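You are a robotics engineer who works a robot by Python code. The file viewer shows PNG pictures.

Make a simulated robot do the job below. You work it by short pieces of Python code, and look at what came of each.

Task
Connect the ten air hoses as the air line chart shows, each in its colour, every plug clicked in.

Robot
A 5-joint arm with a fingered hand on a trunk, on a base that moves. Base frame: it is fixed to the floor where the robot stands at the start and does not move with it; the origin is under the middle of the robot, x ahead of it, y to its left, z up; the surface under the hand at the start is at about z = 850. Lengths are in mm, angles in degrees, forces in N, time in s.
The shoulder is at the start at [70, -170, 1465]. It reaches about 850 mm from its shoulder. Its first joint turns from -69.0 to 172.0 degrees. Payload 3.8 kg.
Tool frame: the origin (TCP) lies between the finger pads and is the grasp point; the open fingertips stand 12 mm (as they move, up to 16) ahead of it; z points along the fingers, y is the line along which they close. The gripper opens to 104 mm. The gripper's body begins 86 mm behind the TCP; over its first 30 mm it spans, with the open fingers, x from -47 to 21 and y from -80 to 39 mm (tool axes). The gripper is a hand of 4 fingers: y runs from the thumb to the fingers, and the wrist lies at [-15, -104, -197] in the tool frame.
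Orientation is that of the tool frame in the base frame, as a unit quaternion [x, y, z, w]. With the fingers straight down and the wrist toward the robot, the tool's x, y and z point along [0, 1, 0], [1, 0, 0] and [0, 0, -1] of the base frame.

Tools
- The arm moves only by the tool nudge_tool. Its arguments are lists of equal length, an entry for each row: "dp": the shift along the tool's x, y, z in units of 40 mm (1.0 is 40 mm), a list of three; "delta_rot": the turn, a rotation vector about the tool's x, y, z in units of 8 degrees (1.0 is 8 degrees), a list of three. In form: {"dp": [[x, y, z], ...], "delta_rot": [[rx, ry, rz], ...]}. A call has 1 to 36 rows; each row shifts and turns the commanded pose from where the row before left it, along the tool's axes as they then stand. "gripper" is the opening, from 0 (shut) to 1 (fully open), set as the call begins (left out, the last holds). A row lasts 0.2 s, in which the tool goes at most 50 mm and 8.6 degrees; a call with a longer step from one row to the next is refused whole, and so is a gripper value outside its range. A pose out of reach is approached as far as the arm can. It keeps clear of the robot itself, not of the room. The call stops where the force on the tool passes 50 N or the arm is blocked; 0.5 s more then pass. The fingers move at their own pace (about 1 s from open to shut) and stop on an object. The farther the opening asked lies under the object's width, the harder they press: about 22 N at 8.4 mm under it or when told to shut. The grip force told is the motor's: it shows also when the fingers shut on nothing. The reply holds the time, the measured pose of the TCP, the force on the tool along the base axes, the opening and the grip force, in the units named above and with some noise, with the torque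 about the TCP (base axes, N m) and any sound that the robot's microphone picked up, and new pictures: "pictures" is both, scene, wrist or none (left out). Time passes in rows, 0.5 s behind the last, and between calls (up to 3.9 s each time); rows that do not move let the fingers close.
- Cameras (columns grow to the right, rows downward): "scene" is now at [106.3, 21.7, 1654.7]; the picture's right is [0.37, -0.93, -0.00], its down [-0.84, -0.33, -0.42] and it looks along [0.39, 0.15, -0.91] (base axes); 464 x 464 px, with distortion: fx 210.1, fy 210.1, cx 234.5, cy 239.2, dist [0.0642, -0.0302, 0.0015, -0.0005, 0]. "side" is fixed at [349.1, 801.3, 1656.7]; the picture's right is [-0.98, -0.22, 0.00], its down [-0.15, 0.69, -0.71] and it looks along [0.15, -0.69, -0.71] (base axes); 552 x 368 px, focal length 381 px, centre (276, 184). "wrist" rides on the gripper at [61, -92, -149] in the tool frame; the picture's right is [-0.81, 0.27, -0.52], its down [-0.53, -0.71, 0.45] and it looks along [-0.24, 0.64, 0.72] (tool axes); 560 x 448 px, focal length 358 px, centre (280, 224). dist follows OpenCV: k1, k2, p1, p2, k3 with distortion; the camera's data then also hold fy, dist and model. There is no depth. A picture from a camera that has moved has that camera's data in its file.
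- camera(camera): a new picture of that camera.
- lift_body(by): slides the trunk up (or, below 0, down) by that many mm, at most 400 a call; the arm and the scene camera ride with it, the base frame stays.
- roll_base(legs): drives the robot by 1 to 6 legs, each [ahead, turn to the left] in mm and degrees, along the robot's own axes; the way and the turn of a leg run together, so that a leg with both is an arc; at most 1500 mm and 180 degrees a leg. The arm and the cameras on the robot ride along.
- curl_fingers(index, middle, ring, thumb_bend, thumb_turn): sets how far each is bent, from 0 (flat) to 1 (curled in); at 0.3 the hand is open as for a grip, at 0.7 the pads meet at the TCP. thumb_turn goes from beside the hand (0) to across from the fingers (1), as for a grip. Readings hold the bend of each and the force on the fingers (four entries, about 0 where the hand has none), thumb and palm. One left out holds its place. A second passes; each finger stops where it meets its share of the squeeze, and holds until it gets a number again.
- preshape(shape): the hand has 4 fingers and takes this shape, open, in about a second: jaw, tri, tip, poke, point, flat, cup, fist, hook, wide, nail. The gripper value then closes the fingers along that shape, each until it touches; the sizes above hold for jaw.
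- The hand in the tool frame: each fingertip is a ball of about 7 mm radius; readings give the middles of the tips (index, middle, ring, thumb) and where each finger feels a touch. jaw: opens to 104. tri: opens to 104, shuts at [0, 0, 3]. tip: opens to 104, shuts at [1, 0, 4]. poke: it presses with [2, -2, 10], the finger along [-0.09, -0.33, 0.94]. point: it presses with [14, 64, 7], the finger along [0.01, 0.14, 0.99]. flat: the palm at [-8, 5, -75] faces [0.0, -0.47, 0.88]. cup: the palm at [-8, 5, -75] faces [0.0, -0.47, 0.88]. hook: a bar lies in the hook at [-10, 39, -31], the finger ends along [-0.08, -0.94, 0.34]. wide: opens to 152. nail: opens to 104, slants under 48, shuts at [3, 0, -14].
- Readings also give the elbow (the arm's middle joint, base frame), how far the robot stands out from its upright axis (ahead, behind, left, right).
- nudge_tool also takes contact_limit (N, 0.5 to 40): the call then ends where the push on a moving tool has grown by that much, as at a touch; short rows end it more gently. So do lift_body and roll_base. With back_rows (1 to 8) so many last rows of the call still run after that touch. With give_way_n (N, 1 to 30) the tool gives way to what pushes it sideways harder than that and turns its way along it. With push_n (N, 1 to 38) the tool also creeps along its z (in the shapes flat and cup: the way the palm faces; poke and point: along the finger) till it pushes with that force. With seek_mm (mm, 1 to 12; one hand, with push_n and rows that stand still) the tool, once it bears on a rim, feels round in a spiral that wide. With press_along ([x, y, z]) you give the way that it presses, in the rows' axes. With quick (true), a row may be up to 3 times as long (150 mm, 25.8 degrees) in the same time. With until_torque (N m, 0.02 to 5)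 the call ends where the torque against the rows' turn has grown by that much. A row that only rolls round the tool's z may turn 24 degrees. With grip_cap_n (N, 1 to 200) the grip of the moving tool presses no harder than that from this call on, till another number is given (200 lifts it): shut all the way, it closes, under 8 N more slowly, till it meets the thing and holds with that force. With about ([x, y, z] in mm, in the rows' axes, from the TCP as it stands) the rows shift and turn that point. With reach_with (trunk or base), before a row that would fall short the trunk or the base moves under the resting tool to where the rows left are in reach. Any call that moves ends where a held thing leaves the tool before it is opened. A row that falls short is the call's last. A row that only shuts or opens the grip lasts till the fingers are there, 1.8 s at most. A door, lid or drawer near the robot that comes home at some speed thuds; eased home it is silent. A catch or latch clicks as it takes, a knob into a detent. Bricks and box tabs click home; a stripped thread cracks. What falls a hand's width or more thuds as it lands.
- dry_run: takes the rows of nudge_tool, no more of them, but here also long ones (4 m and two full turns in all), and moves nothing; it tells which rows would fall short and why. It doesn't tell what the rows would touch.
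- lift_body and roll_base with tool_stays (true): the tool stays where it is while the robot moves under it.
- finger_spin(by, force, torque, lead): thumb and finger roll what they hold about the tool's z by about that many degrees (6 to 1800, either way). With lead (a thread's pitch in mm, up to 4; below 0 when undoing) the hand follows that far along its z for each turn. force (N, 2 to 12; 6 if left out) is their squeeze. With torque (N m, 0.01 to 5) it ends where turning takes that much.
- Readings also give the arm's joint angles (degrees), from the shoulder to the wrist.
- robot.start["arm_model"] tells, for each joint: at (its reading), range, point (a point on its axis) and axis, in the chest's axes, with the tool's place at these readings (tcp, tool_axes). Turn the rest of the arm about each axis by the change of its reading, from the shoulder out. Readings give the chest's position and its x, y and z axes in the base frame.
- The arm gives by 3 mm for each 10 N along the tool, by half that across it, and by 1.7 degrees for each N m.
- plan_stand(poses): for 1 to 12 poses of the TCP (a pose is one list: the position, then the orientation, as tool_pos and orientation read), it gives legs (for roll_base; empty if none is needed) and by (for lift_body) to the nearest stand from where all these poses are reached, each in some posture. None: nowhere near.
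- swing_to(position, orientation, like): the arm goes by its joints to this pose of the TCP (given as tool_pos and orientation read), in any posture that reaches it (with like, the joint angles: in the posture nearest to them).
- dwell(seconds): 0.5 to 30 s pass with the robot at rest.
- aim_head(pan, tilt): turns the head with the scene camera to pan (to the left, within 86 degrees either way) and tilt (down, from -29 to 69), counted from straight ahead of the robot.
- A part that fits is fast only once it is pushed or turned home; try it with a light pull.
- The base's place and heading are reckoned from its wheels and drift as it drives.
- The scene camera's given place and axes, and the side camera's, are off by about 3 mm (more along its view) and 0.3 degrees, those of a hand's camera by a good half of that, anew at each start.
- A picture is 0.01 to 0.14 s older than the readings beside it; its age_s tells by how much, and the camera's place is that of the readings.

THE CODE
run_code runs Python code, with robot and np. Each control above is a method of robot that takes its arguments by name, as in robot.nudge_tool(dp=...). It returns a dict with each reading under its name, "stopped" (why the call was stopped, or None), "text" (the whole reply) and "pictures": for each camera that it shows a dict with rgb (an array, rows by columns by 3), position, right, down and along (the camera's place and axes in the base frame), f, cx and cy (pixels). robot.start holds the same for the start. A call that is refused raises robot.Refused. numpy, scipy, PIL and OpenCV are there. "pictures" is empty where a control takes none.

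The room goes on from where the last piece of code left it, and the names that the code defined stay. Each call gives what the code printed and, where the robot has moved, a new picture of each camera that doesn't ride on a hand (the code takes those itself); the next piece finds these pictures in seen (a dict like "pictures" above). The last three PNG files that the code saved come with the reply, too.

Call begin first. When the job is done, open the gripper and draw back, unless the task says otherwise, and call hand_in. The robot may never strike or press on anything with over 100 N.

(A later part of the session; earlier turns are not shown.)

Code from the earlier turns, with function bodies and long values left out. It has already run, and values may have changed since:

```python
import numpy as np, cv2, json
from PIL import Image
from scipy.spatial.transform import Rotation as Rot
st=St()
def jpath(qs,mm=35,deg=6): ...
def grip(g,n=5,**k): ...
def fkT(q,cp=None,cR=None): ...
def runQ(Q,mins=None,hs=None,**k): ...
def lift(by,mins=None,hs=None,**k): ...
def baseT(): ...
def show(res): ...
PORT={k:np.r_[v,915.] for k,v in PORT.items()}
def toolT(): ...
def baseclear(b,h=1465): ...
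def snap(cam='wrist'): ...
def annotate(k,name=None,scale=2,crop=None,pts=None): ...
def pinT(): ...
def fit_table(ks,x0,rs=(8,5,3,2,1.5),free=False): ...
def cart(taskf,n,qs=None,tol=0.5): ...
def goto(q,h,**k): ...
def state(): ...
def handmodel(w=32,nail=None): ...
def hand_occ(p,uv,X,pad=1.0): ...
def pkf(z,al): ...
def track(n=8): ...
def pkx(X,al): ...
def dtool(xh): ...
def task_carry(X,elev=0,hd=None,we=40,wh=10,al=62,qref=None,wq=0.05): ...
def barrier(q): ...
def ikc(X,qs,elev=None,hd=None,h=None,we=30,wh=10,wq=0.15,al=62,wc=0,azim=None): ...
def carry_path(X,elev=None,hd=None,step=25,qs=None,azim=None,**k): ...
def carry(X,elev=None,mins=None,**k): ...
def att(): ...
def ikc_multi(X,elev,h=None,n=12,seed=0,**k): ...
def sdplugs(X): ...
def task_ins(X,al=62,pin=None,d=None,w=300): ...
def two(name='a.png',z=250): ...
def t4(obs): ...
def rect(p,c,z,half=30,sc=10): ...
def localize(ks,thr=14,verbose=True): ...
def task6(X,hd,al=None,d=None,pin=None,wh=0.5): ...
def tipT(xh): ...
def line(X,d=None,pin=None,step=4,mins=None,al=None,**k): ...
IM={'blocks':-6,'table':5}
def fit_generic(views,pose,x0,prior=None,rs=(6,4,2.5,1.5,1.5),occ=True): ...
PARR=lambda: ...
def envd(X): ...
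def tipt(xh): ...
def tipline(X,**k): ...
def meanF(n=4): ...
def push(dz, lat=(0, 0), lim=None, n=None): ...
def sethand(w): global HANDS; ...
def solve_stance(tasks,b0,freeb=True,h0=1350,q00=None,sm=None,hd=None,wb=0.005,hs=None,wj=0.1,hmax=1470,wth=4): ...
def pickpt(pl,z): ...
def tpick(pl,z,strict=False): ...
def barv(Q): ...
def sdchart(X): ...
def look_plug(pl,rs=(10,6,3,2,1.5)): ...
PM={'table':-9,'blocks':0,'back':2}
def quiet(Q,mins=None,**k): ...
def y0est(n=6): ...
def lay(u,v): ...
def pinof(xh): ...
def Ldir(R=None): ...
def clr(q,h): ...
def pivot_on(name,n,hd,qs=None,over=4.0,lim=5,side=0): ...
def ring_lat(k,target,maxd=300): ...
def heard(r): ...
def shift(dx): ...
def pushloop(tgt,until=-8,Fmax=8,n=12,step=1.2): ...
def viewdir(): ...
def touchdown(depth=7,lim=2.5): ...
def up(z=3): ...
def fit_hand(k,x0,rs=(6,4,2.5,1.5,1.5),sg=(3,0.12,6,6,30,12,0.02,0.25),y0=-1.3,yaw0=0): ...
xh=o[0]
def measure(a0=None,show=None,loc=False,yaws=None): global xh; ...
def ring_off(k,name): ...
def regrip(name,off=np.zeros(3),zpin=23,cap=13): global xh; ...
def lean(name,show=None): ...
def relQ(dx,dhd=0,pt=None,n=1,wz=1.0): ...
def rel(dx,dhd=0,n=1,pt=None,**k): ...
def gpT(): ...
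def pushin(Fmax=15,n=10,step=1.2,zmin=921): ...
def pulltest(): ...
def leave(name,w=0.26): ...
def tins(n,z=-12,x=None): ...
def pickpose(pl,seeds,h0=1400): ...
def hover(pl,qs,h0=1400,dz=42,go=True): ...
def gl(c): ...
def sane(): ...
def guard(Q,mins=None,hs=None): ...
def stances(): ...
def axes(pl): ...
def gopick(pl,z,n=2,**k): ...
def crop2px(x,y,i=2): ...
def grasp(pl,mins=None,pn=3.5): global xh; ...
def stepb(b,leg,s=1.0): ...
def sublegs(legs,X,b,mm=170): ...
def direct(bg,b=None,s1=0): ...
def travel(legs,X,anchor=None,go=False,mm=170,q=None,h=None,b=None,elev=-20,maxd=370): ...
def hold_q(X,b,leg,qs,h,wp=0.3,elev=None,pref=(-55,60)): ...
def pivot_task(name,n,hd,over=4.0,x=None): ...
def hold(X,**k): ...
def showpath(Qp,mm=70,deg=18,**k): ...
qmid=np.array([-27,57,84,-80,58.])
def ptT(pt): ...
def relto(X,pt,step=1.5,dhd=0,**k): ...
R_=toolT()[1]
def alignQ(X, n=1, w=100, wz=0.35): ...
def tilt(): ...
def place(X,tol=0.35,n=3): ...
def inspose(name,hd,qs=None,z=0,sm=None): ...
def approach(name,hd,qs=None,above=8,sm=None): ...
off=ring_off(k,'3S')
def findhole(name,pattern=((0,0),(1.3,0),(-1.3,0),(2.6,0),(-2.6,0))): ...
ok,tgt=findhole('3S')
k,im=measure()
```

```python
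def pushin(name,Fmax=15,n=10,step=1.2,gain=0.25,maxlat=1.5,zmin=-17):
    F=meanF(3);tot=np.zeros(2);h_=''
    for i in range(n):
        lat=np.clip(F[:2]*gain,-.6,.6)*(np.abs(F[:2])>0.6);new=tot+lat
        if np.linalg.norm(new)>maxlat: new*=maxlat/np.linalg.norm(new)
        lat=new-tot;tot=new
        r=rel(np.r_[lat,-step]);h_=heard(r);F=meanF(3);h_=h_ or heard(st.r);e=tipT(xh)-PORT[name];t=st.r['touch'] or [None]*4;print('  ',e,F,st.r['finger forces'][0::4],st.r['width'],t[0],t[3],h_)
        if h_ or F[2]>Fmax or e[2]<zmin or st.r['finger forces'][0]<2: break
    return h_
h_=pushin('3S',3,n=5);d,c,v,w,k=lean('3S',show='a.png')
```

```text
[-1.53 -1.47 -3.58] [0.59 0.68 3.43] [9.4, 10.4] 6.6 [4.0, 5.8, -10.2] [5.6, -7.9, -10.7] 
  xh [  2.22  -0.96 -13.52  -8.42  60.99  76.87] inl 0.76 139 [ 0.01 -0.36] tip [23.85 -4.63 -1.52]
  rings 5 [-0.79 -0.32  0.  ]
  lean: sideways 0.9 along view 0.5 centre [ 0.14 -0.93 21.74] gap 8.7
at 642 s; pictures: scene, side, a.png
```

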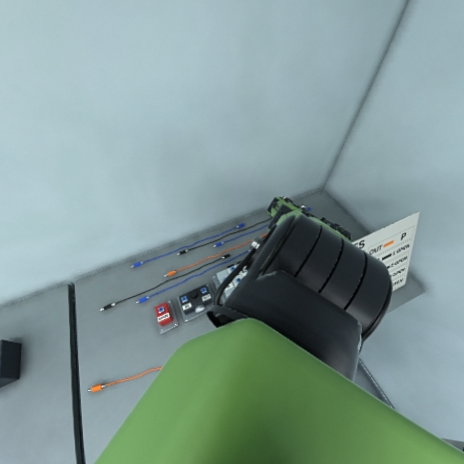

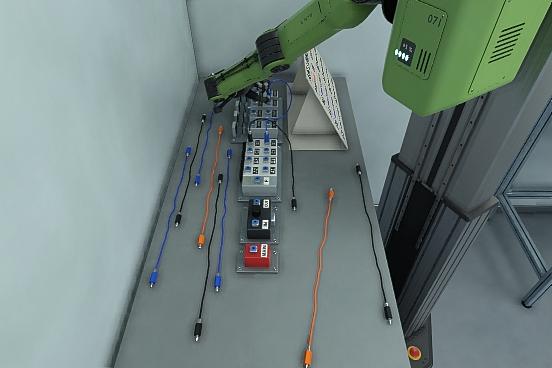

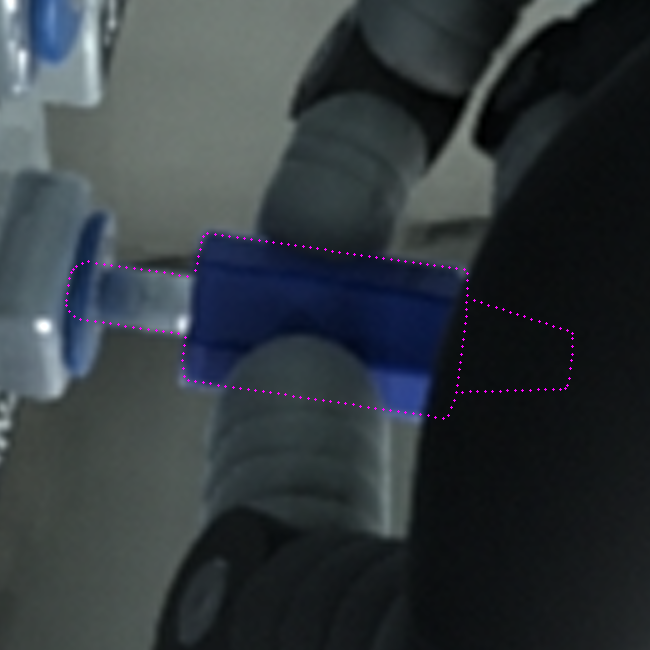

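```python
grip(0,3,grip_cap_n=14);state()
h_=pushin('3S',8,n=5);d,c,v,w,k=lean('3S',show='a.png')
```

```text
pin [ 546.78 -441.86  931.27] F [-0.8, 2.3, 3.1] [-0.11, 1.46, 2.85] w 6.2 ff 14.4 [11.9, 0.1, 0.0, 0.0, 13.8, 0.0] tips [[4.6, 8.4, -13.3], [2.0, -12.5, -15.1]] touch [[4.2, 5.0, -11.0], None, None, [3.8, -8.3, -11.0]] h 1430.3
   [-0.33  0.11 -3.97] [0.52 1.   3.49] [12.0, 13.2] 6.2 [4.1, 6.1, -10.8] [4.0, -7.4, -11.0] 
   [-1.59  0.06 -5.53] [-0.08  0.85  2.97] [12.1, 12.9] 6.1 [4.2, 6.1, -10.9] [4.2, -8.2, -11.3] 
   [-1.15  0.15 -5.81] [0.02 1.28 3.97] [12.1, 13.0] 6.1 [3.9, 6.4, -11.3] [3.4, -7.9, -10.5] 
   [-0.07  1.41 -7.37] [-0.36 -0.1   6.93] [13.0, 12.6] 6.2 [3.8, 5.5, -10.9] [4.2, -6.8, -12.3] 
   [ 0.59  1.04 -8.23] [-0.59  0.76  7.75] [13.0, 12.7] 6.2 [4.6, 6.1, -11.0] [4.0, -7.0, -11.1] 
  xh [  1.83  -1.15 -14.03  -5.65  58.72  76.59] inl 0.7 116 [-0.01 -0.28] tip [23.09 -3.61 -1.12]
  rings 5 [-0.8   0.41  0.  ]
  lean: sideways -0.4 along view -2.3 centre [ 0.4   0.12 17.6 ] gap 4.6
at 650 s; pictures: scene, side, a.png
```

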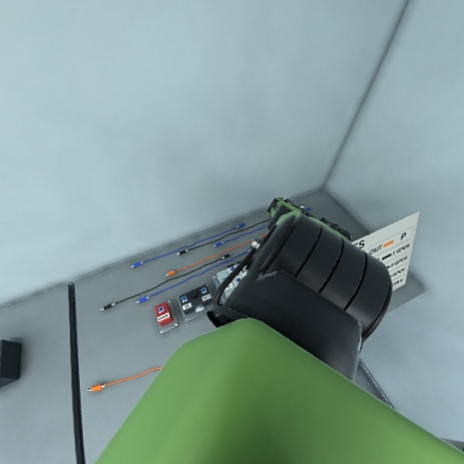

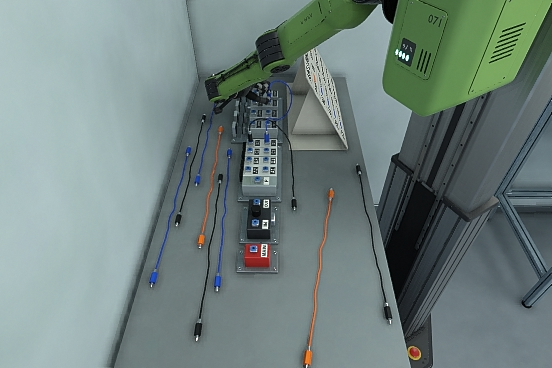

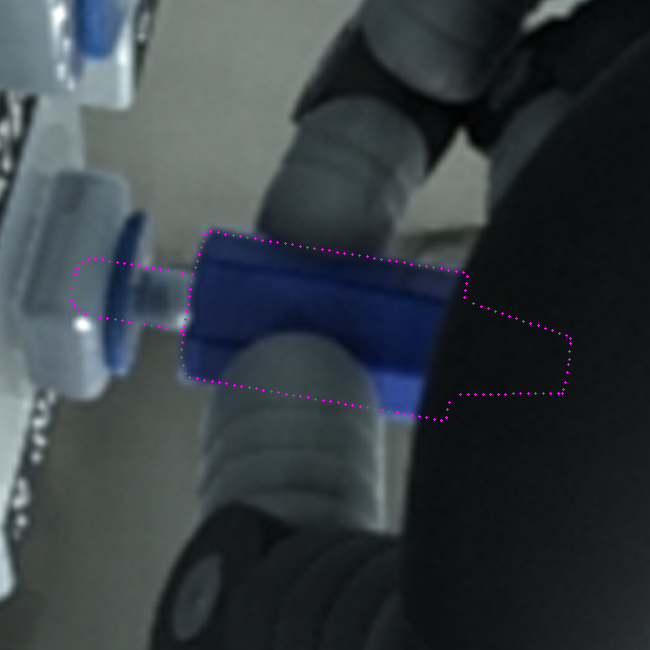

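```python
grip(0,3,grip_cap_n=16)
h_=pushin('3S',14,n=7);d,c,v,w,k=lean('3S',show='a.png')
```

```text
[-0.9  -0.39 -7.96] [-0.24  0.72  8.31] [15.0, 15.6] 6.4 [3.7, 6.3, -10.7] [3.8, -7.1, -11.1] 
   [-1.8   0.48 -9.22] [-0.9  -0.15  9.52] [15.7, 14.7] 6.4 [4.2, 6.8, -11.8] [2.7, -8.1, -11.7] 
   [-1.94 -0.05 -9.7 ] [-0.58 -0.37 11.  ] [15.8, 14.5] 6.5 [4.1, 6.5, -11.6] [2.3, -7.1, -11.0] 
   [ -1.96  -0.38 -10.93] [-0.52 -0.81  8.34] [16.0, 14.9] 6.8 [4.7, 5.5, -11.0] [3.9, -7.5, -12.2] 
   >> ['heard: snap']
   [ -1.41  -0.26 -12.99] [0.17 0.7  8.55] [15.9, 16.0] 6.8 [3.5, 6.0, -9.8] [3.5, -7.2, -11.5] snap
  xh [  2.29  -0.56 -12.7   -6.48  58.75  63.88] inl 0.73 129 [0.01 0.08] tip [23.53 -3.38  0.19]
  rings 5 [-0.92  0.32  0.  ]
  lean: sideways -0.1 along view -0.8 centre [-1.2  -0.65 11.  ] gap -2.0
at 658 s; pictures: scene, side, a.png
```

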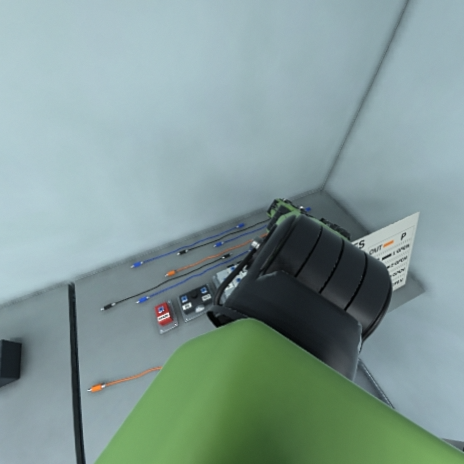

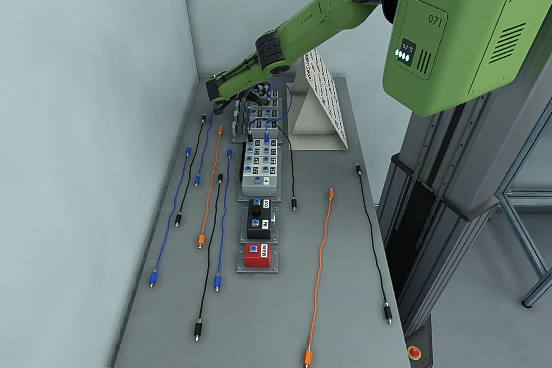

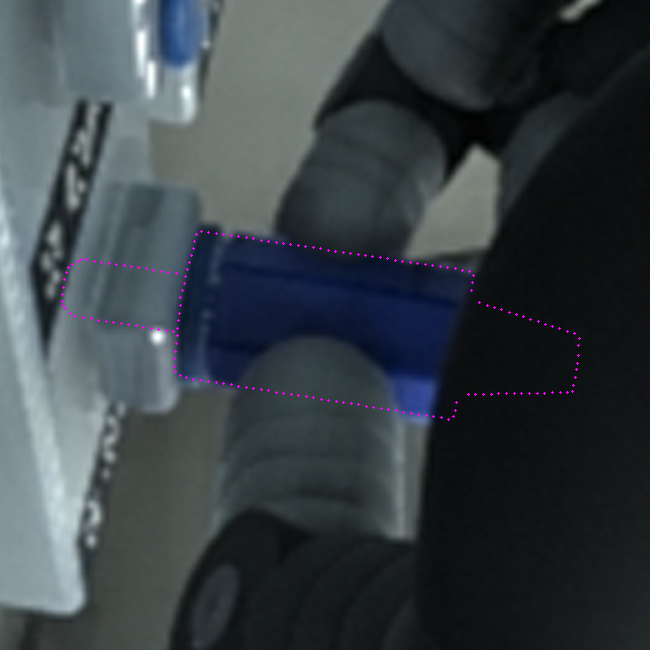

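```python
def pulltest(lim=-4.0):
    z0=gpT()[2]
    for i in range(7):
        F=meanF(3)
        if F[2]<lim: break
        rel([0,0,1.8 if F[2]>3 else 1.0])
    print('  pull',F,'rose',round(gpT()[2]-z0,1),st.r['finger forces'][0::4],st.r['width'])
    if F[2]<-1.5: rel([0,0,-1.0])
    return F[2]<-2.5
ok=pulltest();leave('3S');k=snap();annotate(k,'a.png',2);print(st.q,st.cp[2],pinT())
```

```text
pull [ 0.2   0.72 -5.01] rose 1.3 [14.7, 15.0] 6.5
  left [-0.14  0.07 -0.04]
[ 12.7  46.2  19.9 -96.8  66.6] 1458.5 [ 576.1  -441.19  961.37]
at 671 s; pictures: scene, side, a.png
```

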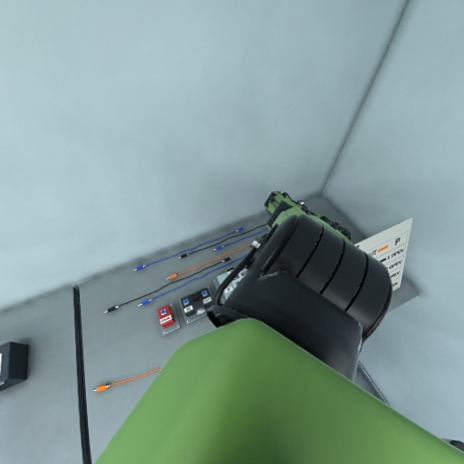

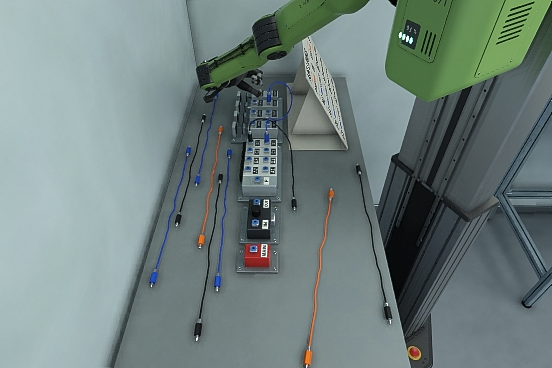

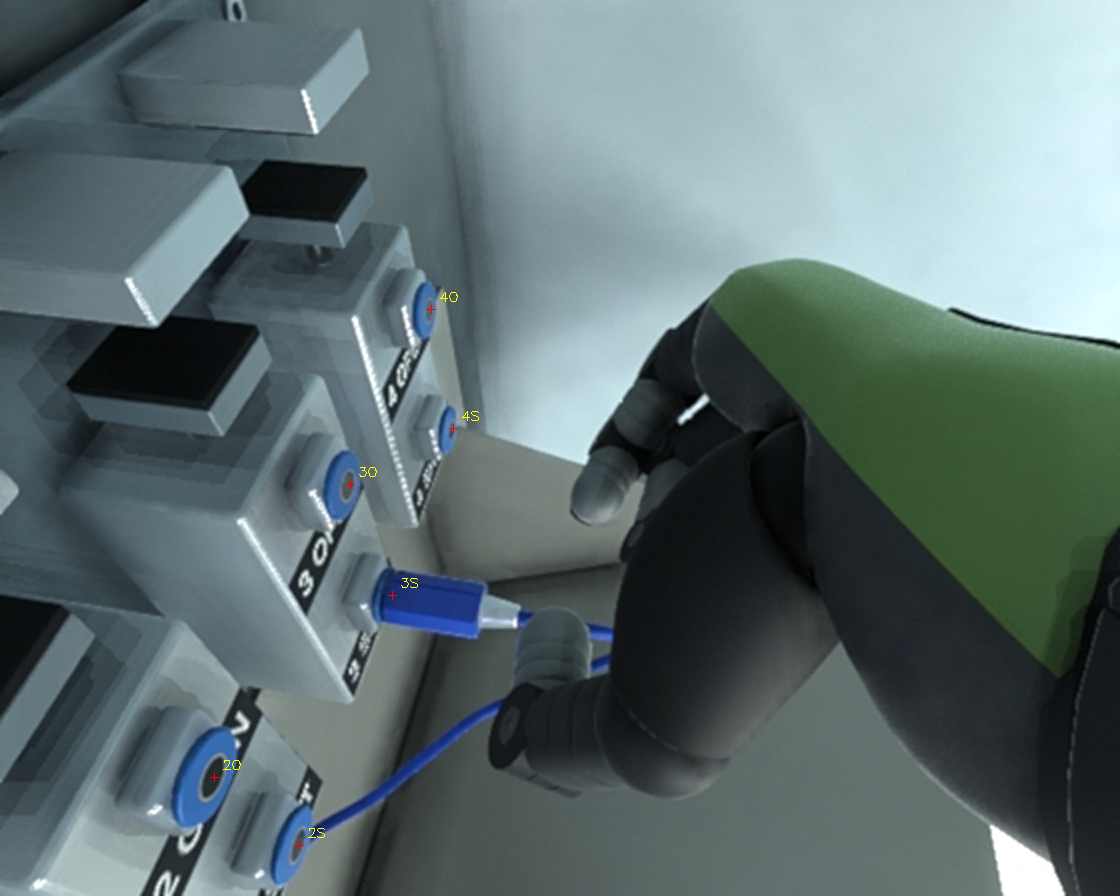

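```python
sethand(25);pl_k=np.array([462.4,-1.3,92.6])
def scanpick(pl,bases,free='turn',seeds=((0,[-10,0,90,-30,0]),(25,[-35,20,90,-20,40]),(55,[-30,40,125,-75,65])),sm=None):
    for b_ in bases:
      outs=[]
      for th,qq in seeds:
        res=solve_stance([tpick(pl,857)],[b_[0],b_[1],th],free,1400,[qq],hmax=1445,wth=0.5,sm={'table':-9,'blocks':-2,**(sm or {})});outs.append(res)
      outs.sort(key=lambda r:r[2])
      for best in outs[:2]:
        o=best[1][0]
        if best[2]<15: print(best[0].round(),round(best[2],1),o['q'].round(),round(o['h']),round(o['err'],1),round(o['hd']),list(o['cl'].values()),baseclear(best[0],o['h']).min().round())
scanpick(pl_k,[(170,55),(110,90),(50,120),(50,170),(0,100),(-50,60),(-50,150),(0,200),(-100,100),(-60,-60),(-100,0)])
```

```text
[ 50. 120.  16.] 3.0 [-23.  16. 125. -67.  24.] 1328 0.7 3 [-1, 148, 334, 543, -3] 33.0
[ 50. 120.  17.] 3.0 [-23.  17. 125. -67.  26.] 1328 0.7 3 [-1, 147, 334, 537, -3] 33.0
[ -0. 100.  25.] 0.5 [-21.  23. 116. -62.  37.] 1355 0.7 3 [-1, 135, 334, 504, -3] 80.0
[ -0. 100.  37.] 0.5 [-36.  44. 124. -63.  69.] 1326 0.7 3 [-1, 92, 334, 428, -3] 80.0
[-50.  60.  47.] 0.5 [-36.  47. 113. -59.  80.] 1358 0.7 3 [-1, 92, 334, 429, -3] 143.0
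[-50.  60.  33.] 0.5 [-17.  27. 109. -62.  46.] 1367 0.7 3 [-1, 123, 334, 479, -3] 143.0
[-50. 150.  42.] 0.5 [-40.  51. 105. -44.  80.] 1385 0.7 3 [-1, 126, 334, 479, -3] 80.0
[-50. 150.  40.] 0.5 [-32.  41.  95. -39.  67.] 1427 0.7 3 [-1, 142, 334, 506, -3] 80.0
[-100.  100.   51.] 0.5 [-32.  44.  88. -38.  78.] 1438 0.7 3 [-1, 140, 334, 502, -3] 151.0
[-100.  100.   11.] 0.5 [  7.   6.  89. -59.   9.] 1372 0.7 3 [-1, 165, 334, 609, -3] 151.0
[-60. -60.  59.] 0.5 [-29.  43. 115. -72.  83.] 1344 0.7 3 [-1, 53, 334, 396, -3] 190.0
[-60. -60.  50.] 0.5 [-17.  35. 120. -81.  64.] 1302 0.7 3 [-1, 49, 334, 404, -3] 190.0
[-100.   -0.   55.] 0.5 [-26.  41.  97. -54.  76.] 1407 0.7 3 [-1, 106, 334, 446, -3] 162.0
[-100.   -0.   45.] 0.5 [-15.  32.  99. -59.  58.] 1390 0.7 3 [-1, 112, 334, 456, -3] 162.0
at 671 s; pictures: none, as the robot has not moved
```

```python
qF=np.array([-38,65,122,-60,60.])
lift(1485-st.cp[2]);showpath([st.q,qmid,qF],120,30)
runQ(jpath([st.q,qmid,qF],35,6),mins={'back':40,'chart':40,'blocks':25})
bP=np.array([-90,-30,42.]);lg=direct(bP);print(lg);travel(lg,[560,-60,1170])
scanpick(pl_k,[bP[:2]],seeds=((42,[-15,32,99,-59,58]),))
```

```text
[ 13.  46.  20. -97.  67.] [ 575. -442.  987.] -138 [127, 104, 81, 241, 40]
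[  8.  47.  27. -95.  66.] [ 593. -459.  991.] -131 [131, 98, 81, 225, 50]
[  4.  49.  34. -93.  65.] [ 612. -472.  996.] -123 [136, 94, 81, 216, 67]
[ -1.  50.  41. -91.  64.] [ 630. -479. 1001.] -115 [141, 92, 84, 213, 81]
[ -5.  51.  48. -89.  63.] [ 648. -480. 1007.] -108 [147, 89, 89, 216, 92]
[ -9.  52.  55. -87.  62.] [ 664. -476. 1012.] -100 [152, 87, 96, 225, 99]
[-14.  53.  63. -86.  61.] [ 677. -465. 1016.] -93 [156, 87, 103, 241, 103]
[-18.  55.  70. -84.  60.] [ 687. -450. 1018.] -85 [159, 88, 95, 258, 106]
[-23.  56.  77. -82.  59.] [ 693. -429. 1019.] -78 [161, 91, 91, 280, 108]
[-27.  57.  84. -80.  58.] [ 694. -404. 1019.] -71 [161, 92, 93, 307, 108]
[-29.  59.  92. -76.  58.] [ 714. -358. 1024.] -59 [166, 99, 79, 351, 114]
[-31.  60.  99. -72.  59.] [ 726. -307. 1031.] -46 [173, 106, 69, 346, 122]
[-34.  62. 107. -68.  59.] [ 727. -251. 1041.] -33 [182, 113, 69, 341, 127]
[-36.  63. 114. -64.  60.] [ 719. -194. 1053.] -19 [194, 121, 80, 337, 128]
[-38.  65. 122. -60.  60.] [ 700. -137. 1069.] -5 [209, 129, 103, 334, 146]
[[0.0, -14.649694101699652], [-279.4590370176951, 0.0], [0.0, 24.708927895653687]]
[  0. -15.] [-52. 111. 138. -24.  61.] [ 587.   26. 1143.] [ 567.  -77. 1143.] clr 149 tether 0 base 37
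[-140.    0.] [-34.  52. 133. -22.  61.] [ 629.  -40. 1169.] [ 495.  -82. 1169.] clr 91 tether 0 base 37
[-140.    0.] [ -3.  16. 120. -51.  60.] [ 626.  -39. 1170.] [ 493.  -81. 1170.] clr 101 tether 0 base 127
[ 0. 12.] [  5.  22. 111. -54.  60.] [ 553. -130. 1170.] [ 559.   10. 1170.] clr 91 tether 0 base 165
[ 0. 12.] [ -8.  48. 117. -57.  60.] [ 553. -130. 1170.] [ 560.   10. 1170.] clr 109 tether 0 base 165
[-90. -30.  47.] 0.5 [-15.  33. 107. -68.  60.] 1353 0.7 3 [-1, 91, 334, 432, -3] 165.0
at 676 s; pictures: scene, side
```

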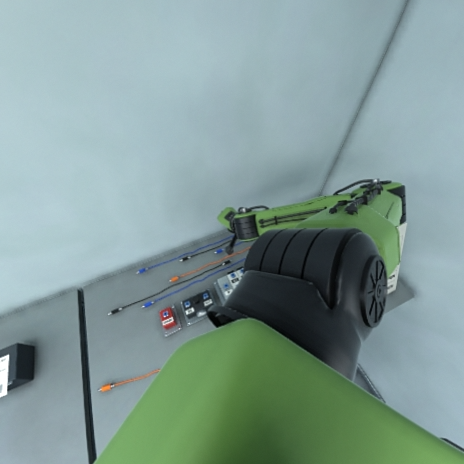

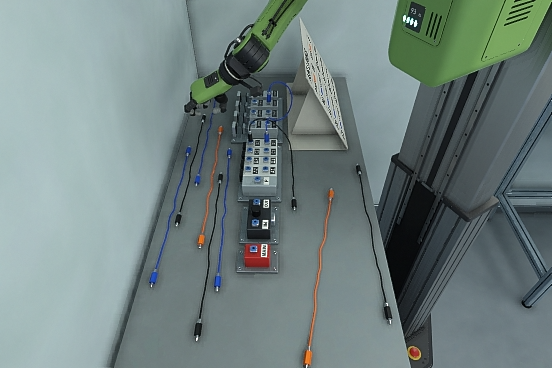

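```python
bP=np.array([-90,-30,45.]);lg=direct(bP)
travel(lg[:1],[690,-140,1110],go=True);travel([[lg[1][0]/2,0]],[640,-70,1130],go=True);travel([[lg[1][0]/2,0]],[560,-60,1130],go=True)
travel([[0,45-baseT()[2]]],[540,-40,1130],go=True)
k=snap();localize([k]);print(baseT())
q,h=hover(pl_k,[-15,33,107,-68,60],1353,dz=50)
k=snap();localize([k]);x,info,im=fit_table([k],pl_k,rs=(10,6,3,2,1.5));print(x,info['inl']);annotate(k,'a.png',2);state()
```

```text
base [173.92  51.18  17.44] {'pin': [660.3, -200.1, 1108.9], 'elev': -43, 'azim': 95, 'hd': -2} [0.0, 0.1] 27.5
  base [39.7  10.74 17.24] {'pin': [573.3, -92.5, 1130.9], 'elev': -2, 'azim': 74, 'hd': 8} [0.0, 0.0] 27.5
  base [-89.68 -31.54  17.54] {'pin': [493.6, -79.1, 1129.2], 'elev': 10, 'azim': 67, 'hd': 10} [0.1, 0.0] 27.5
  base [-88.12 -30.31  45.04] {'pin': [532.3, 37.8, 1129.7], 'elev': -21, 'azim': 97, 'hd': 20} [0.0, 0.0] 27.5
localize n 3 shift [-0.71  3.99  0.14 -0.18] rms 0.12 dz -0.65
[-88.5  -27.87  45.18]
final [-13.49  31.2  108.79 -70.62  56.74] 1343 {'al': 90.0, 'tilt': -0.1, 'yaw': 0.2} {'table': 0, 'chart': 92, 'back': 334, 'right': 435, 'blocks': -2} err 1.7
localize n 2 shift [0.4  1.07 0.06 0.7 ] rms 0.01 dz 0.05
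[463.14  -3.07  90.87 856.26  -0.02   1.03] 0.9
  pin [458.29  -4.32 907.98] F [0.3, -0.3, -0.1] [-0.35, 0.33, 0.24] w 27.5 ff 0.1 [0.1, 0.0, 0.0, 0.0, 0.0, 0.0] tips [[1.6, 20.6, -12.4], [0.9, -22.1, -15.3]] touch None h 1392.2
at 695 s; pictures: scene, side, a.png
```

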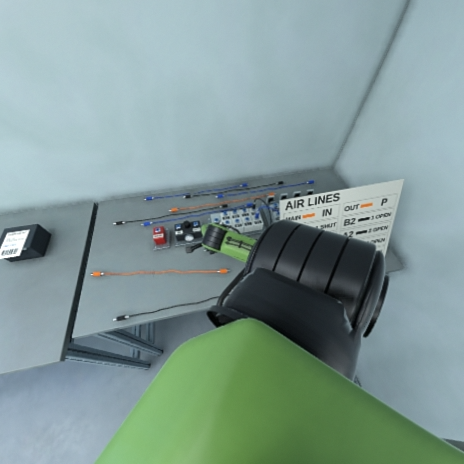

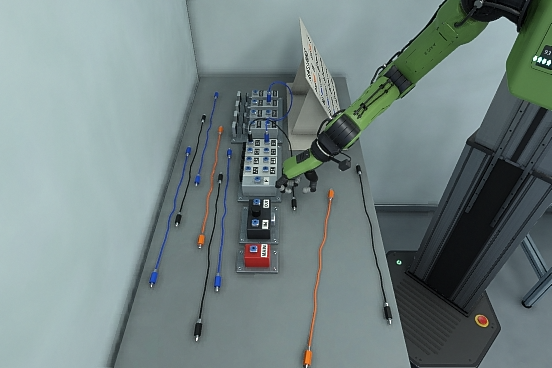

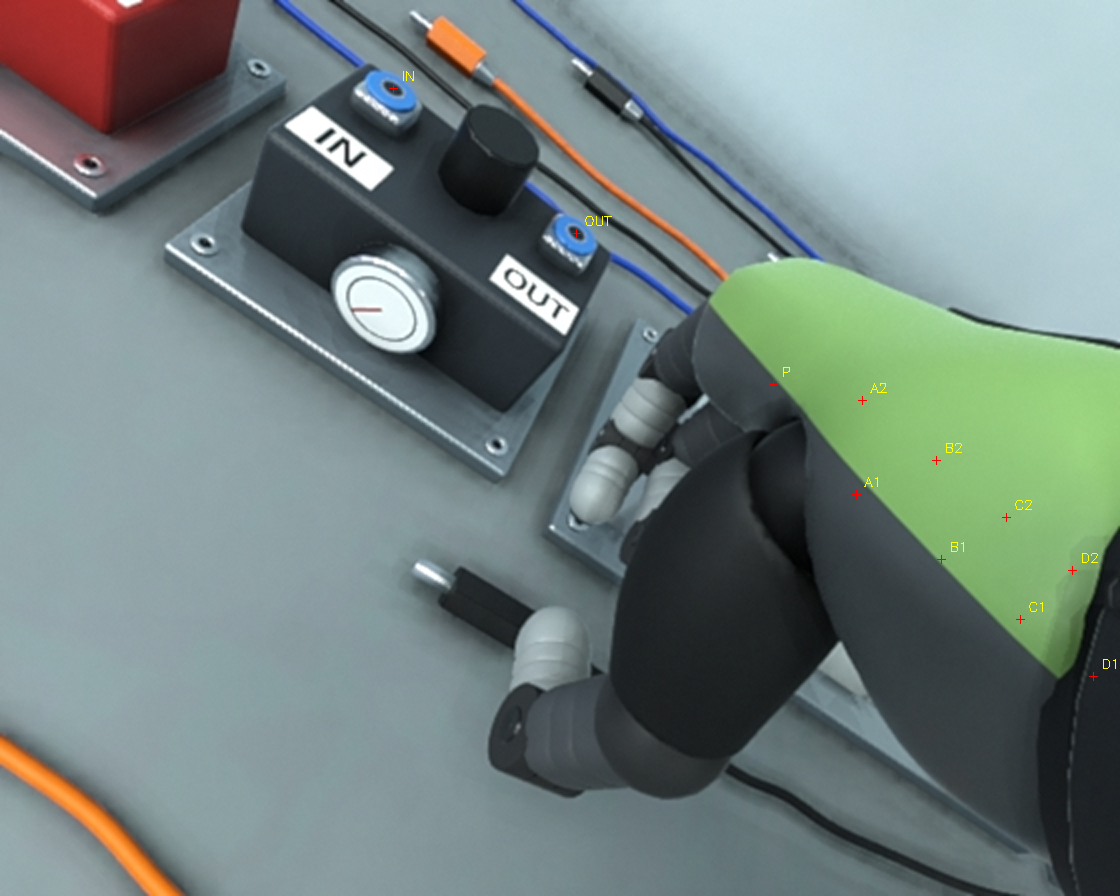

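```python
grip(0.205,5);sethand(21);pl=x[:3].copy();pl[0]-=0.3
im=grasp(pl,mins={'table':-9,'blocks':-4,'back':2}) if False else None
PM['blocks']=-4
im=grasp(pl);Image.fromarray(im).save('a.png');PM['blocks']=0
for hd in(-115,-125,-135):
    res=solve_stance([tins('3O',x=np.array([3,-1.2,-13,-5,64,0]))],(165,40,41),True,1417,[[-2,46,28,-95,55]],hd=[hd],sm={'blocks':5,'chart':42});show(res)
```

```text
err [0.66 0.65 2.01] {'al': 89.3, 'tilt': 0.1, 'yaw': 0.9}
Traceback (most recent call last):
  File "code117", line 4, in gopick
    p0=pinT();return quiet(cart(lambda s:task_pick(p0+(pickpt(pl,z)-p0)*s,pl[2],al=90,tilt=0,wy=50,wt=200,wal=60),n),PM,**k)
                     ~~~~~^^^^^^^^^^^^^^^^^^^^^^^^^^^^^^^^^^^^^^^^^^^^^^^^^^^^^^^^^^^^^^^^^^^^^^^^^^^^^^^^^^^^^^^^^^^^^^^^^^
  File "code79", line 4, in quiet
    guard(Q,mins);r=_runQ(Q,**k)
    ~~~~~^^^^^^^^
  File "code115", line 12, in guard
    def guard(Q,mins=None,hs=None): sane();return _guard0(Q,mins,hs)
                                                  ~~~~~~~^^^^^^^^^^^
  File "code14", line 9, in guard
    if v.min()<lim: raise Exception(f'guard {k} {v.min():.1f} start {v[0]:.1f}')
                    ^^^^^^^^^^^^^^^^^^^^^^^^^^^^^^^^^^^^^^^^^^^^^^^^^^^^^^^^^^^^
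Exception: guard blocks -4.3 start 7.4
at 700 s; pictures: scene, side
```

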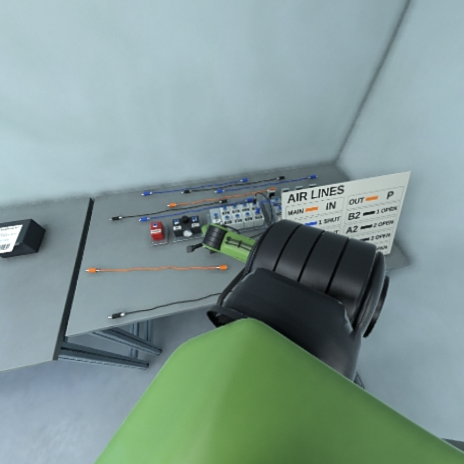

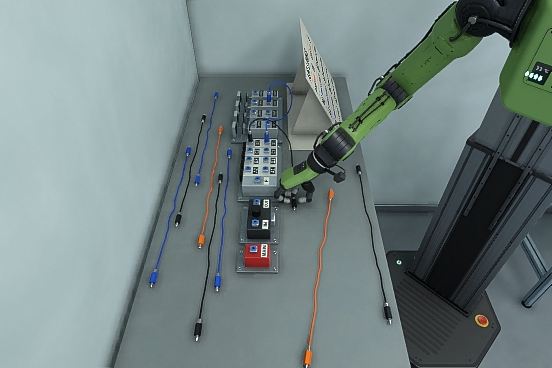

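```python
PM['blocks']=-6
im=grasp(pl);Image.fromarray(im).save('a.png');PM['blocks']=0
for hd in(-115,-125,-135):
    res=solve_stance([tins('3O',x=np.array([3,-1.2,-13,-5,64,0]))],(165,40,41),True,1417,[[-2,46,28,-95,55]],hd=[hd],sm={'blocks':5,'chart':42});show(res)
```

```text
err [1.36 0.13 0.27] {'al': 89.3, 'tilt': 0.1, 'yaw': 0.8}
  pin [462.67  -2.92 857.47] F [-1.4, 2.0, 1.3] None w 22.0 ff 0.0 [3.7, 0.0, 0.0, 0.0, 0.1, 0.0] tips [[3.2, 17.6, -13.4], [2.0, -18.8, -14.4]] touch [[-4.4, 36.2, -18.1], None, None, None] h 1361.0
  pin [461.63  -4.15 856.95] F [1.1, -0.5, 3.2] [0.69, -0.59, 2.99] w 10.5 ff 4.8 [5.6, 0.0, 0.0, 0.0, 4.8, 0.0] tips [[3.7, 11.1, -14.2], [3.8, -14.2, -14.1]] touch [[3.9, 7.5, -14.0], None, None, [3.1, -7.4, -12.5]] h 1361.1
  pin [463.54  -3.87 871.41] F [0.0, -0.1, -0.8] [0.05, 0.22, -0.06] w 9.1 ff 10.2 [8.3, 0.0, 0.0, 0.0, 7.9, 0.0] tips [[3.7, 10.3, -13.3], [2.0, -12.8, -15.3]] touch [[3.3, 6.4, -15.3], None, None, [1.2, -7.4, -13.4]] h 1361.1
[  5.4   -0.72 -11.36  -0.09  89.8    1.63] 0.89
base [155.46  59.67  41.33] cost 0.0 [ 36.68 459.67  43.15 338.08 385.  ]
    q [ -4.  47.  30. -88.  61.] h 1432 err 0.1 hd -115 [53, 42, 108, 258, 5]
base [171.25  56.35  37.69] cost 0.1 [ 35.   456.35  35.   324.94 385.  ]
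    q [  2.  47.  28. -95.  60.] h 1416 err 0.1 hd -125 [53, 44, 81, 252, 5]
base [176.58  54.8   35.19] cost 0.6 [ 35.   454.8   34.99 319.1  385.  ]
    q [   8.   49.   25. -101.   59.] h 1389 err 0.1 hd -134 [53, 49, 59, 247, 5]
at 710 s; pictures: scene, side, a.png
```

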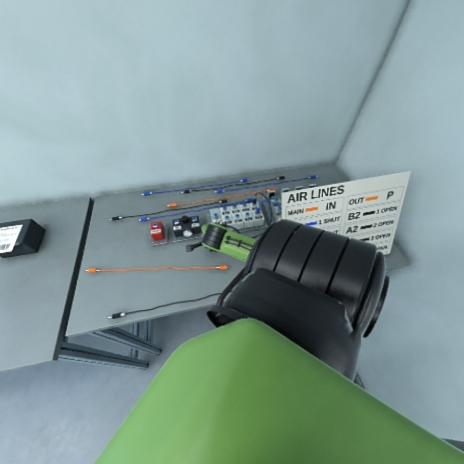

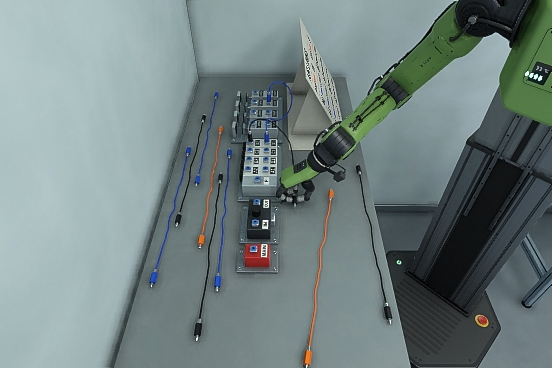

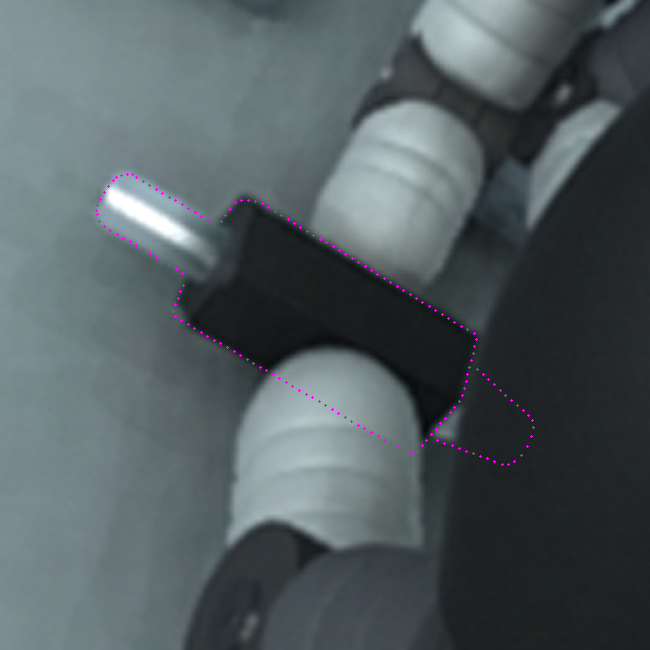

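```python
lift(1485-st.cp[2]);hold([480,-40,1080]);bO=np.array([165,50,39.]);lg=direct(bO);print(lg)
q_,b_=travel(lg[:1],[520,-60,1090],'D2');q_,b_=travel(lg[1:2],[620,-100,1085],'D2',q=q_,b=b_);q_,b_=travel(lg[2:],[670,-190,1070],'D2',q=q_,b=b_)
for nm in('3O','2O','4O'):
    res=solve_stance([pivot_task(nm,(1,0),-125)],bO,False,1400,[[2,47,28,-95,60]],hd=[-125],sm={'blocks':3});print('piv',nm,end=' ');show(res)
two('a.png',150)
```

```text
hold [-29.  56. 121. -59.  60.] [ 480.  -40. 1080.] 142
[[0.0, -28.200280506312396], [264.5957388803504, 0.0], [0.0, 21.95852001984528]]
[  0. -14.] [-15.  45. 115. -58.  60.] [ 519.   15. 1090.] [ 511. -134. 1090.] clr 60 tether 284 base 167
[  0. -14.] [  7.  17. 108. -75.  55.] [ 521.   21. 1092.] [ 514. -129. 1092.] clr 60 tether 289 base 167
[132.   0.] [  8.  17.  99. -57.  60.] [ 557. -119. 1085.] [ 683.  -81. 1085.] clr 60 tether 214 base 130
[132.   0.] [-12.  23. 124. -70.  60.] [ 548. -114. 1086.] [ 675.  -75. 1086.] clr 59 tether 215 base 43
[ 0. 11.] [-31.  56. 121. -60.  60.] [ 645. -237. 1070.] [ 691. -140. 1070.] clr 78 tether 174 base 43
[ 0. 11.] [-46.  72. 123. -71.  59.] [ 646. -237. 1069.] [ 692. -140. 1069.] clr 112 tether 174 base 38
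piv 3O base [165.  50.  39.] cost 0.1 [ 42.9  450.    38.49 324.61 385.  ]
    q [  1.  46.  26. -94.  54.] h 1429 err 0.0 hd -124 [57, 49, 91, 254, 13]
piv 2O base [165.  50.  39.] cost 0.8 [ 42.9  450.    38.49 324.61 385.  ]
    q [   0.   42.   37. -104.   58.] h 1444 err 0.1 hd -125 [57, 42, 88, 316, 14]
piv 4O base [165.  50.  39.] cost 1.2 [ 42.9  450.    38.49 324.61 385.  ]
    q [  3.  51.  16. -83.  49.] h 1397 err 0.1 hd -123 [57, 52, 93, 191, 11]
at 715 s; pictures: scene, side, a.png
```

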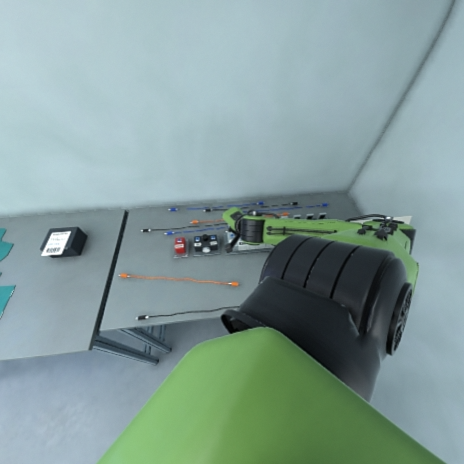

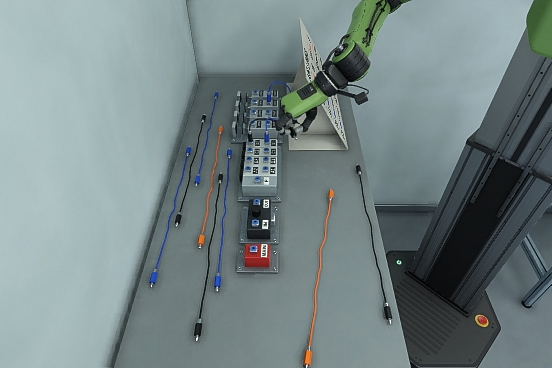

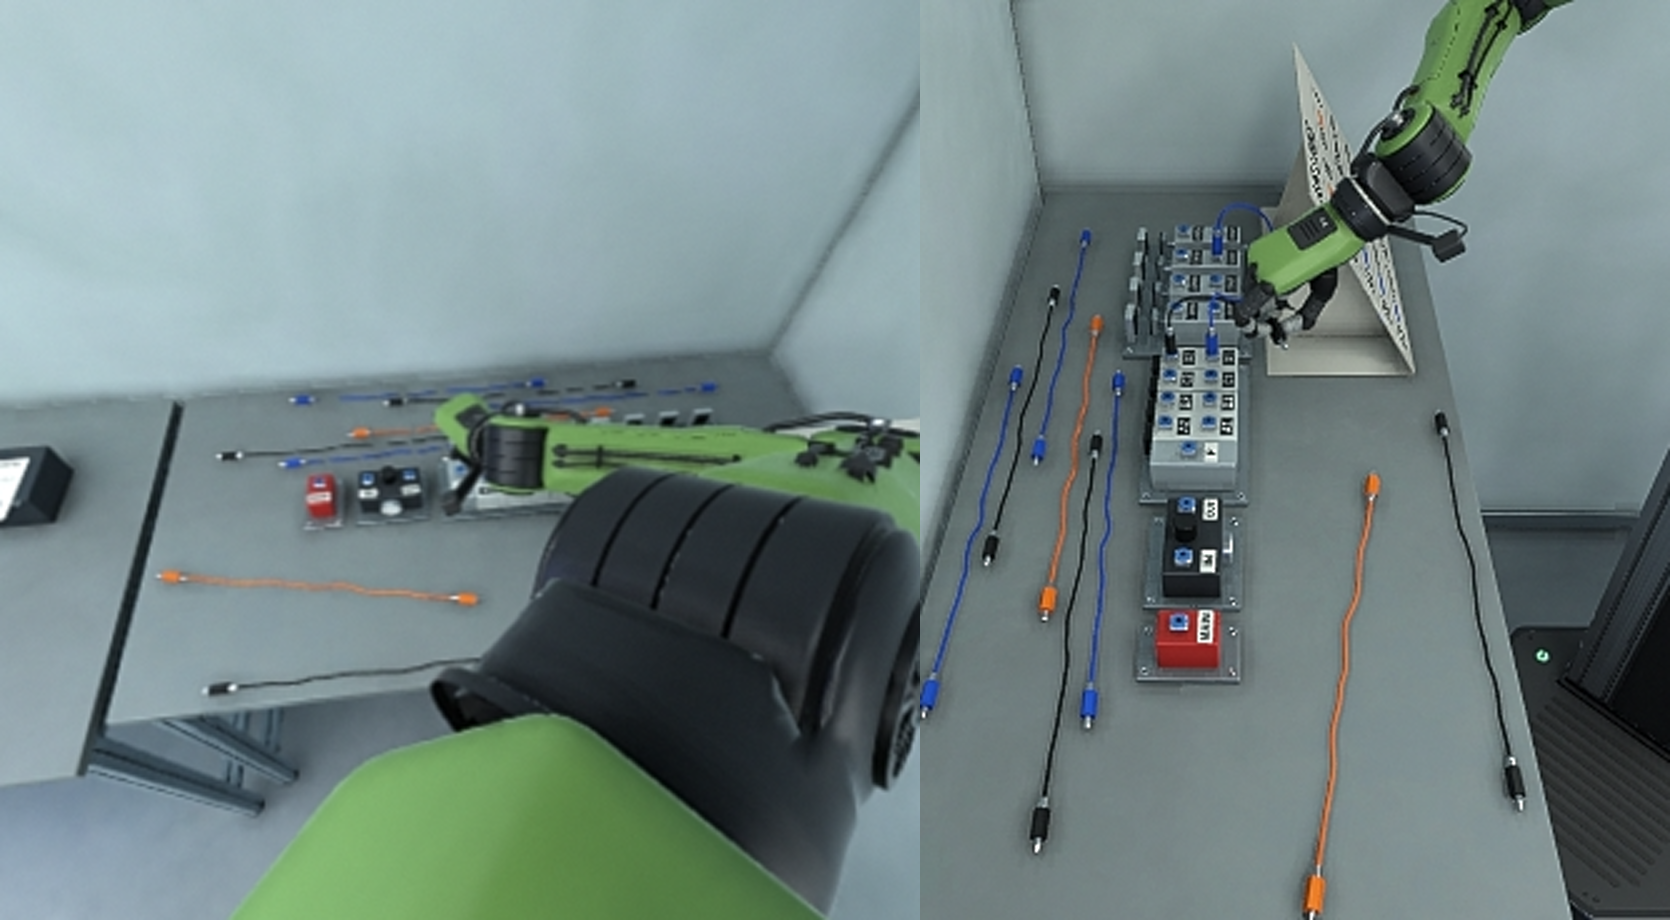

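```python
travel(lg[:1],[530,-60,1090],'D2',go=True);lg=direct(bO);print(lg);L_=[l for l in lg if abs(l[0])>1][0]
travel([L_],[620,-100,1085],'D2',go=True);travel([[0,39-baseT()[2]]],[670,-190,1070],'D2',go=True)
qO=np.array([1,46,26,-94,54.]);qm=np.array([-33,60,86,-80,58.]);showpath([st.q,qm,qO],120,30)
runQ(jpath([st.q,qm,qO],25,5),mins={'back':40,'chart':40,'blocks':25})
k,im=measure(a0=[90,100]);localize([k]);annotate(k,'b.png',2);print(baseT(),meanF(3));state()
```

```text
base [-89.04 -29.38  17.14] {'pin': [517.2, -127.9, 1090.1], 'elev': -7, 'azim': 61, 'hd': -4} [7.5, 7.6] 8.6
[[0.0, 0.2108835420462185], [266.1491163238283, 0.0], [0.0, 21.64735597148666]]
  base [165.6   51.93  16.94] {'pin': [673.8, -59.1, 1089.2], 'elev': -15, 'azim': 60, 'hd': -12} [7.7, 7.6] 8.0
  base [168.37  53.14  38.84] {'pin': [691.2, -137.9, 1070.0], 'elev': -63, 'azim': 124, 'hd': -15} [8.0, 8.0] 7.9
[-47.  73. 124. -71.  60.] [ 691. -138. 1070.] -15 [211, 156, 116, 363, 151]
[-44.  70. 116. -73.  60.] [ 715. -183. 1062.] -25 [203, 149, 90, 363, 142]
[-41.  68. 108. -74.  59.] [ 731. -229. 1054.] -35 [195, 141, 71, 365, 142]
[-38.  65. 101. -76.  59.] [ 737. -275. 1047.] -45 [188, 132, 62, 367, 142]
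[-36.  63.  94. -78.  58.] [ 734. -319. 1039.] -54 [180, 123, 63, 372, 132]
[-33.  60.  86. -80.  58.] [ 723. -359. 1030.] -63 [172, 114, 69, 364, 121]
[-29.  58.  78. -82.  58.] [ 721. -389. 1029.] -70 [171, 111, 67, 333, 120]
[-24.  56.  71. -84.  57.] [ 712. -414. 1026.] -78 [168, 104, 71, 306, 116]
[-20.  55.  63. -85.  56.] [ 697. -434. 1022.] -86 [163, 99, 81, 283, 110]
[-16.  53.  56. -87.  56.] [ 679. -448. 1016.] -94 [157, 94, 95, 264, 104]
[-12.  51.  48. -89.  56.] [ 656. -455. 1008.] -102 [145, 90, 91, 252, 97]
[ -7.  50.  41. -90.  55.] [ 632. -456. 1000.] -109 [133, 88, 90, 246, 81]
[ -3.  48.  33. -92.  54.] [ 606. -449.  993.] -117 [121, 87, 92, 248, 60]
[  1.  46.  26. -94.  54.] [ 580. -437.  985.] -125 [108, 88, 96, 257, 40]
  xh [  5.76  -0.73 -11.02   3.11  93.52  -0.72] inl 0.79 156 [-0.   -0.19] tip [ 30.67   0.63 -12.56]
localize n 3 shift [ 2.54 -1.36  0.3  -0.84] rms 0.12 dz -0.79
[168.57  49.63  39.14] [0.15 0.24 0.1 ]
  pin [ 581.71 -440.34  983.22] F [-0.8, -0.3, 0.8] [0.1, 0.26, 0.1] w 7.5 ff 10.0 [8.1, 0.1, 0.0, 0.0, 8.2, 0.0] tips [[6.1, 10.0, -13.6], [2.8, -12.5, -15.2]] touch [[3.3, 6.3, -12.8], None, None, [2.7, -7.1, -14.8]] h 1484.1
at 741 s; pictures: scene, side, b.png
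```

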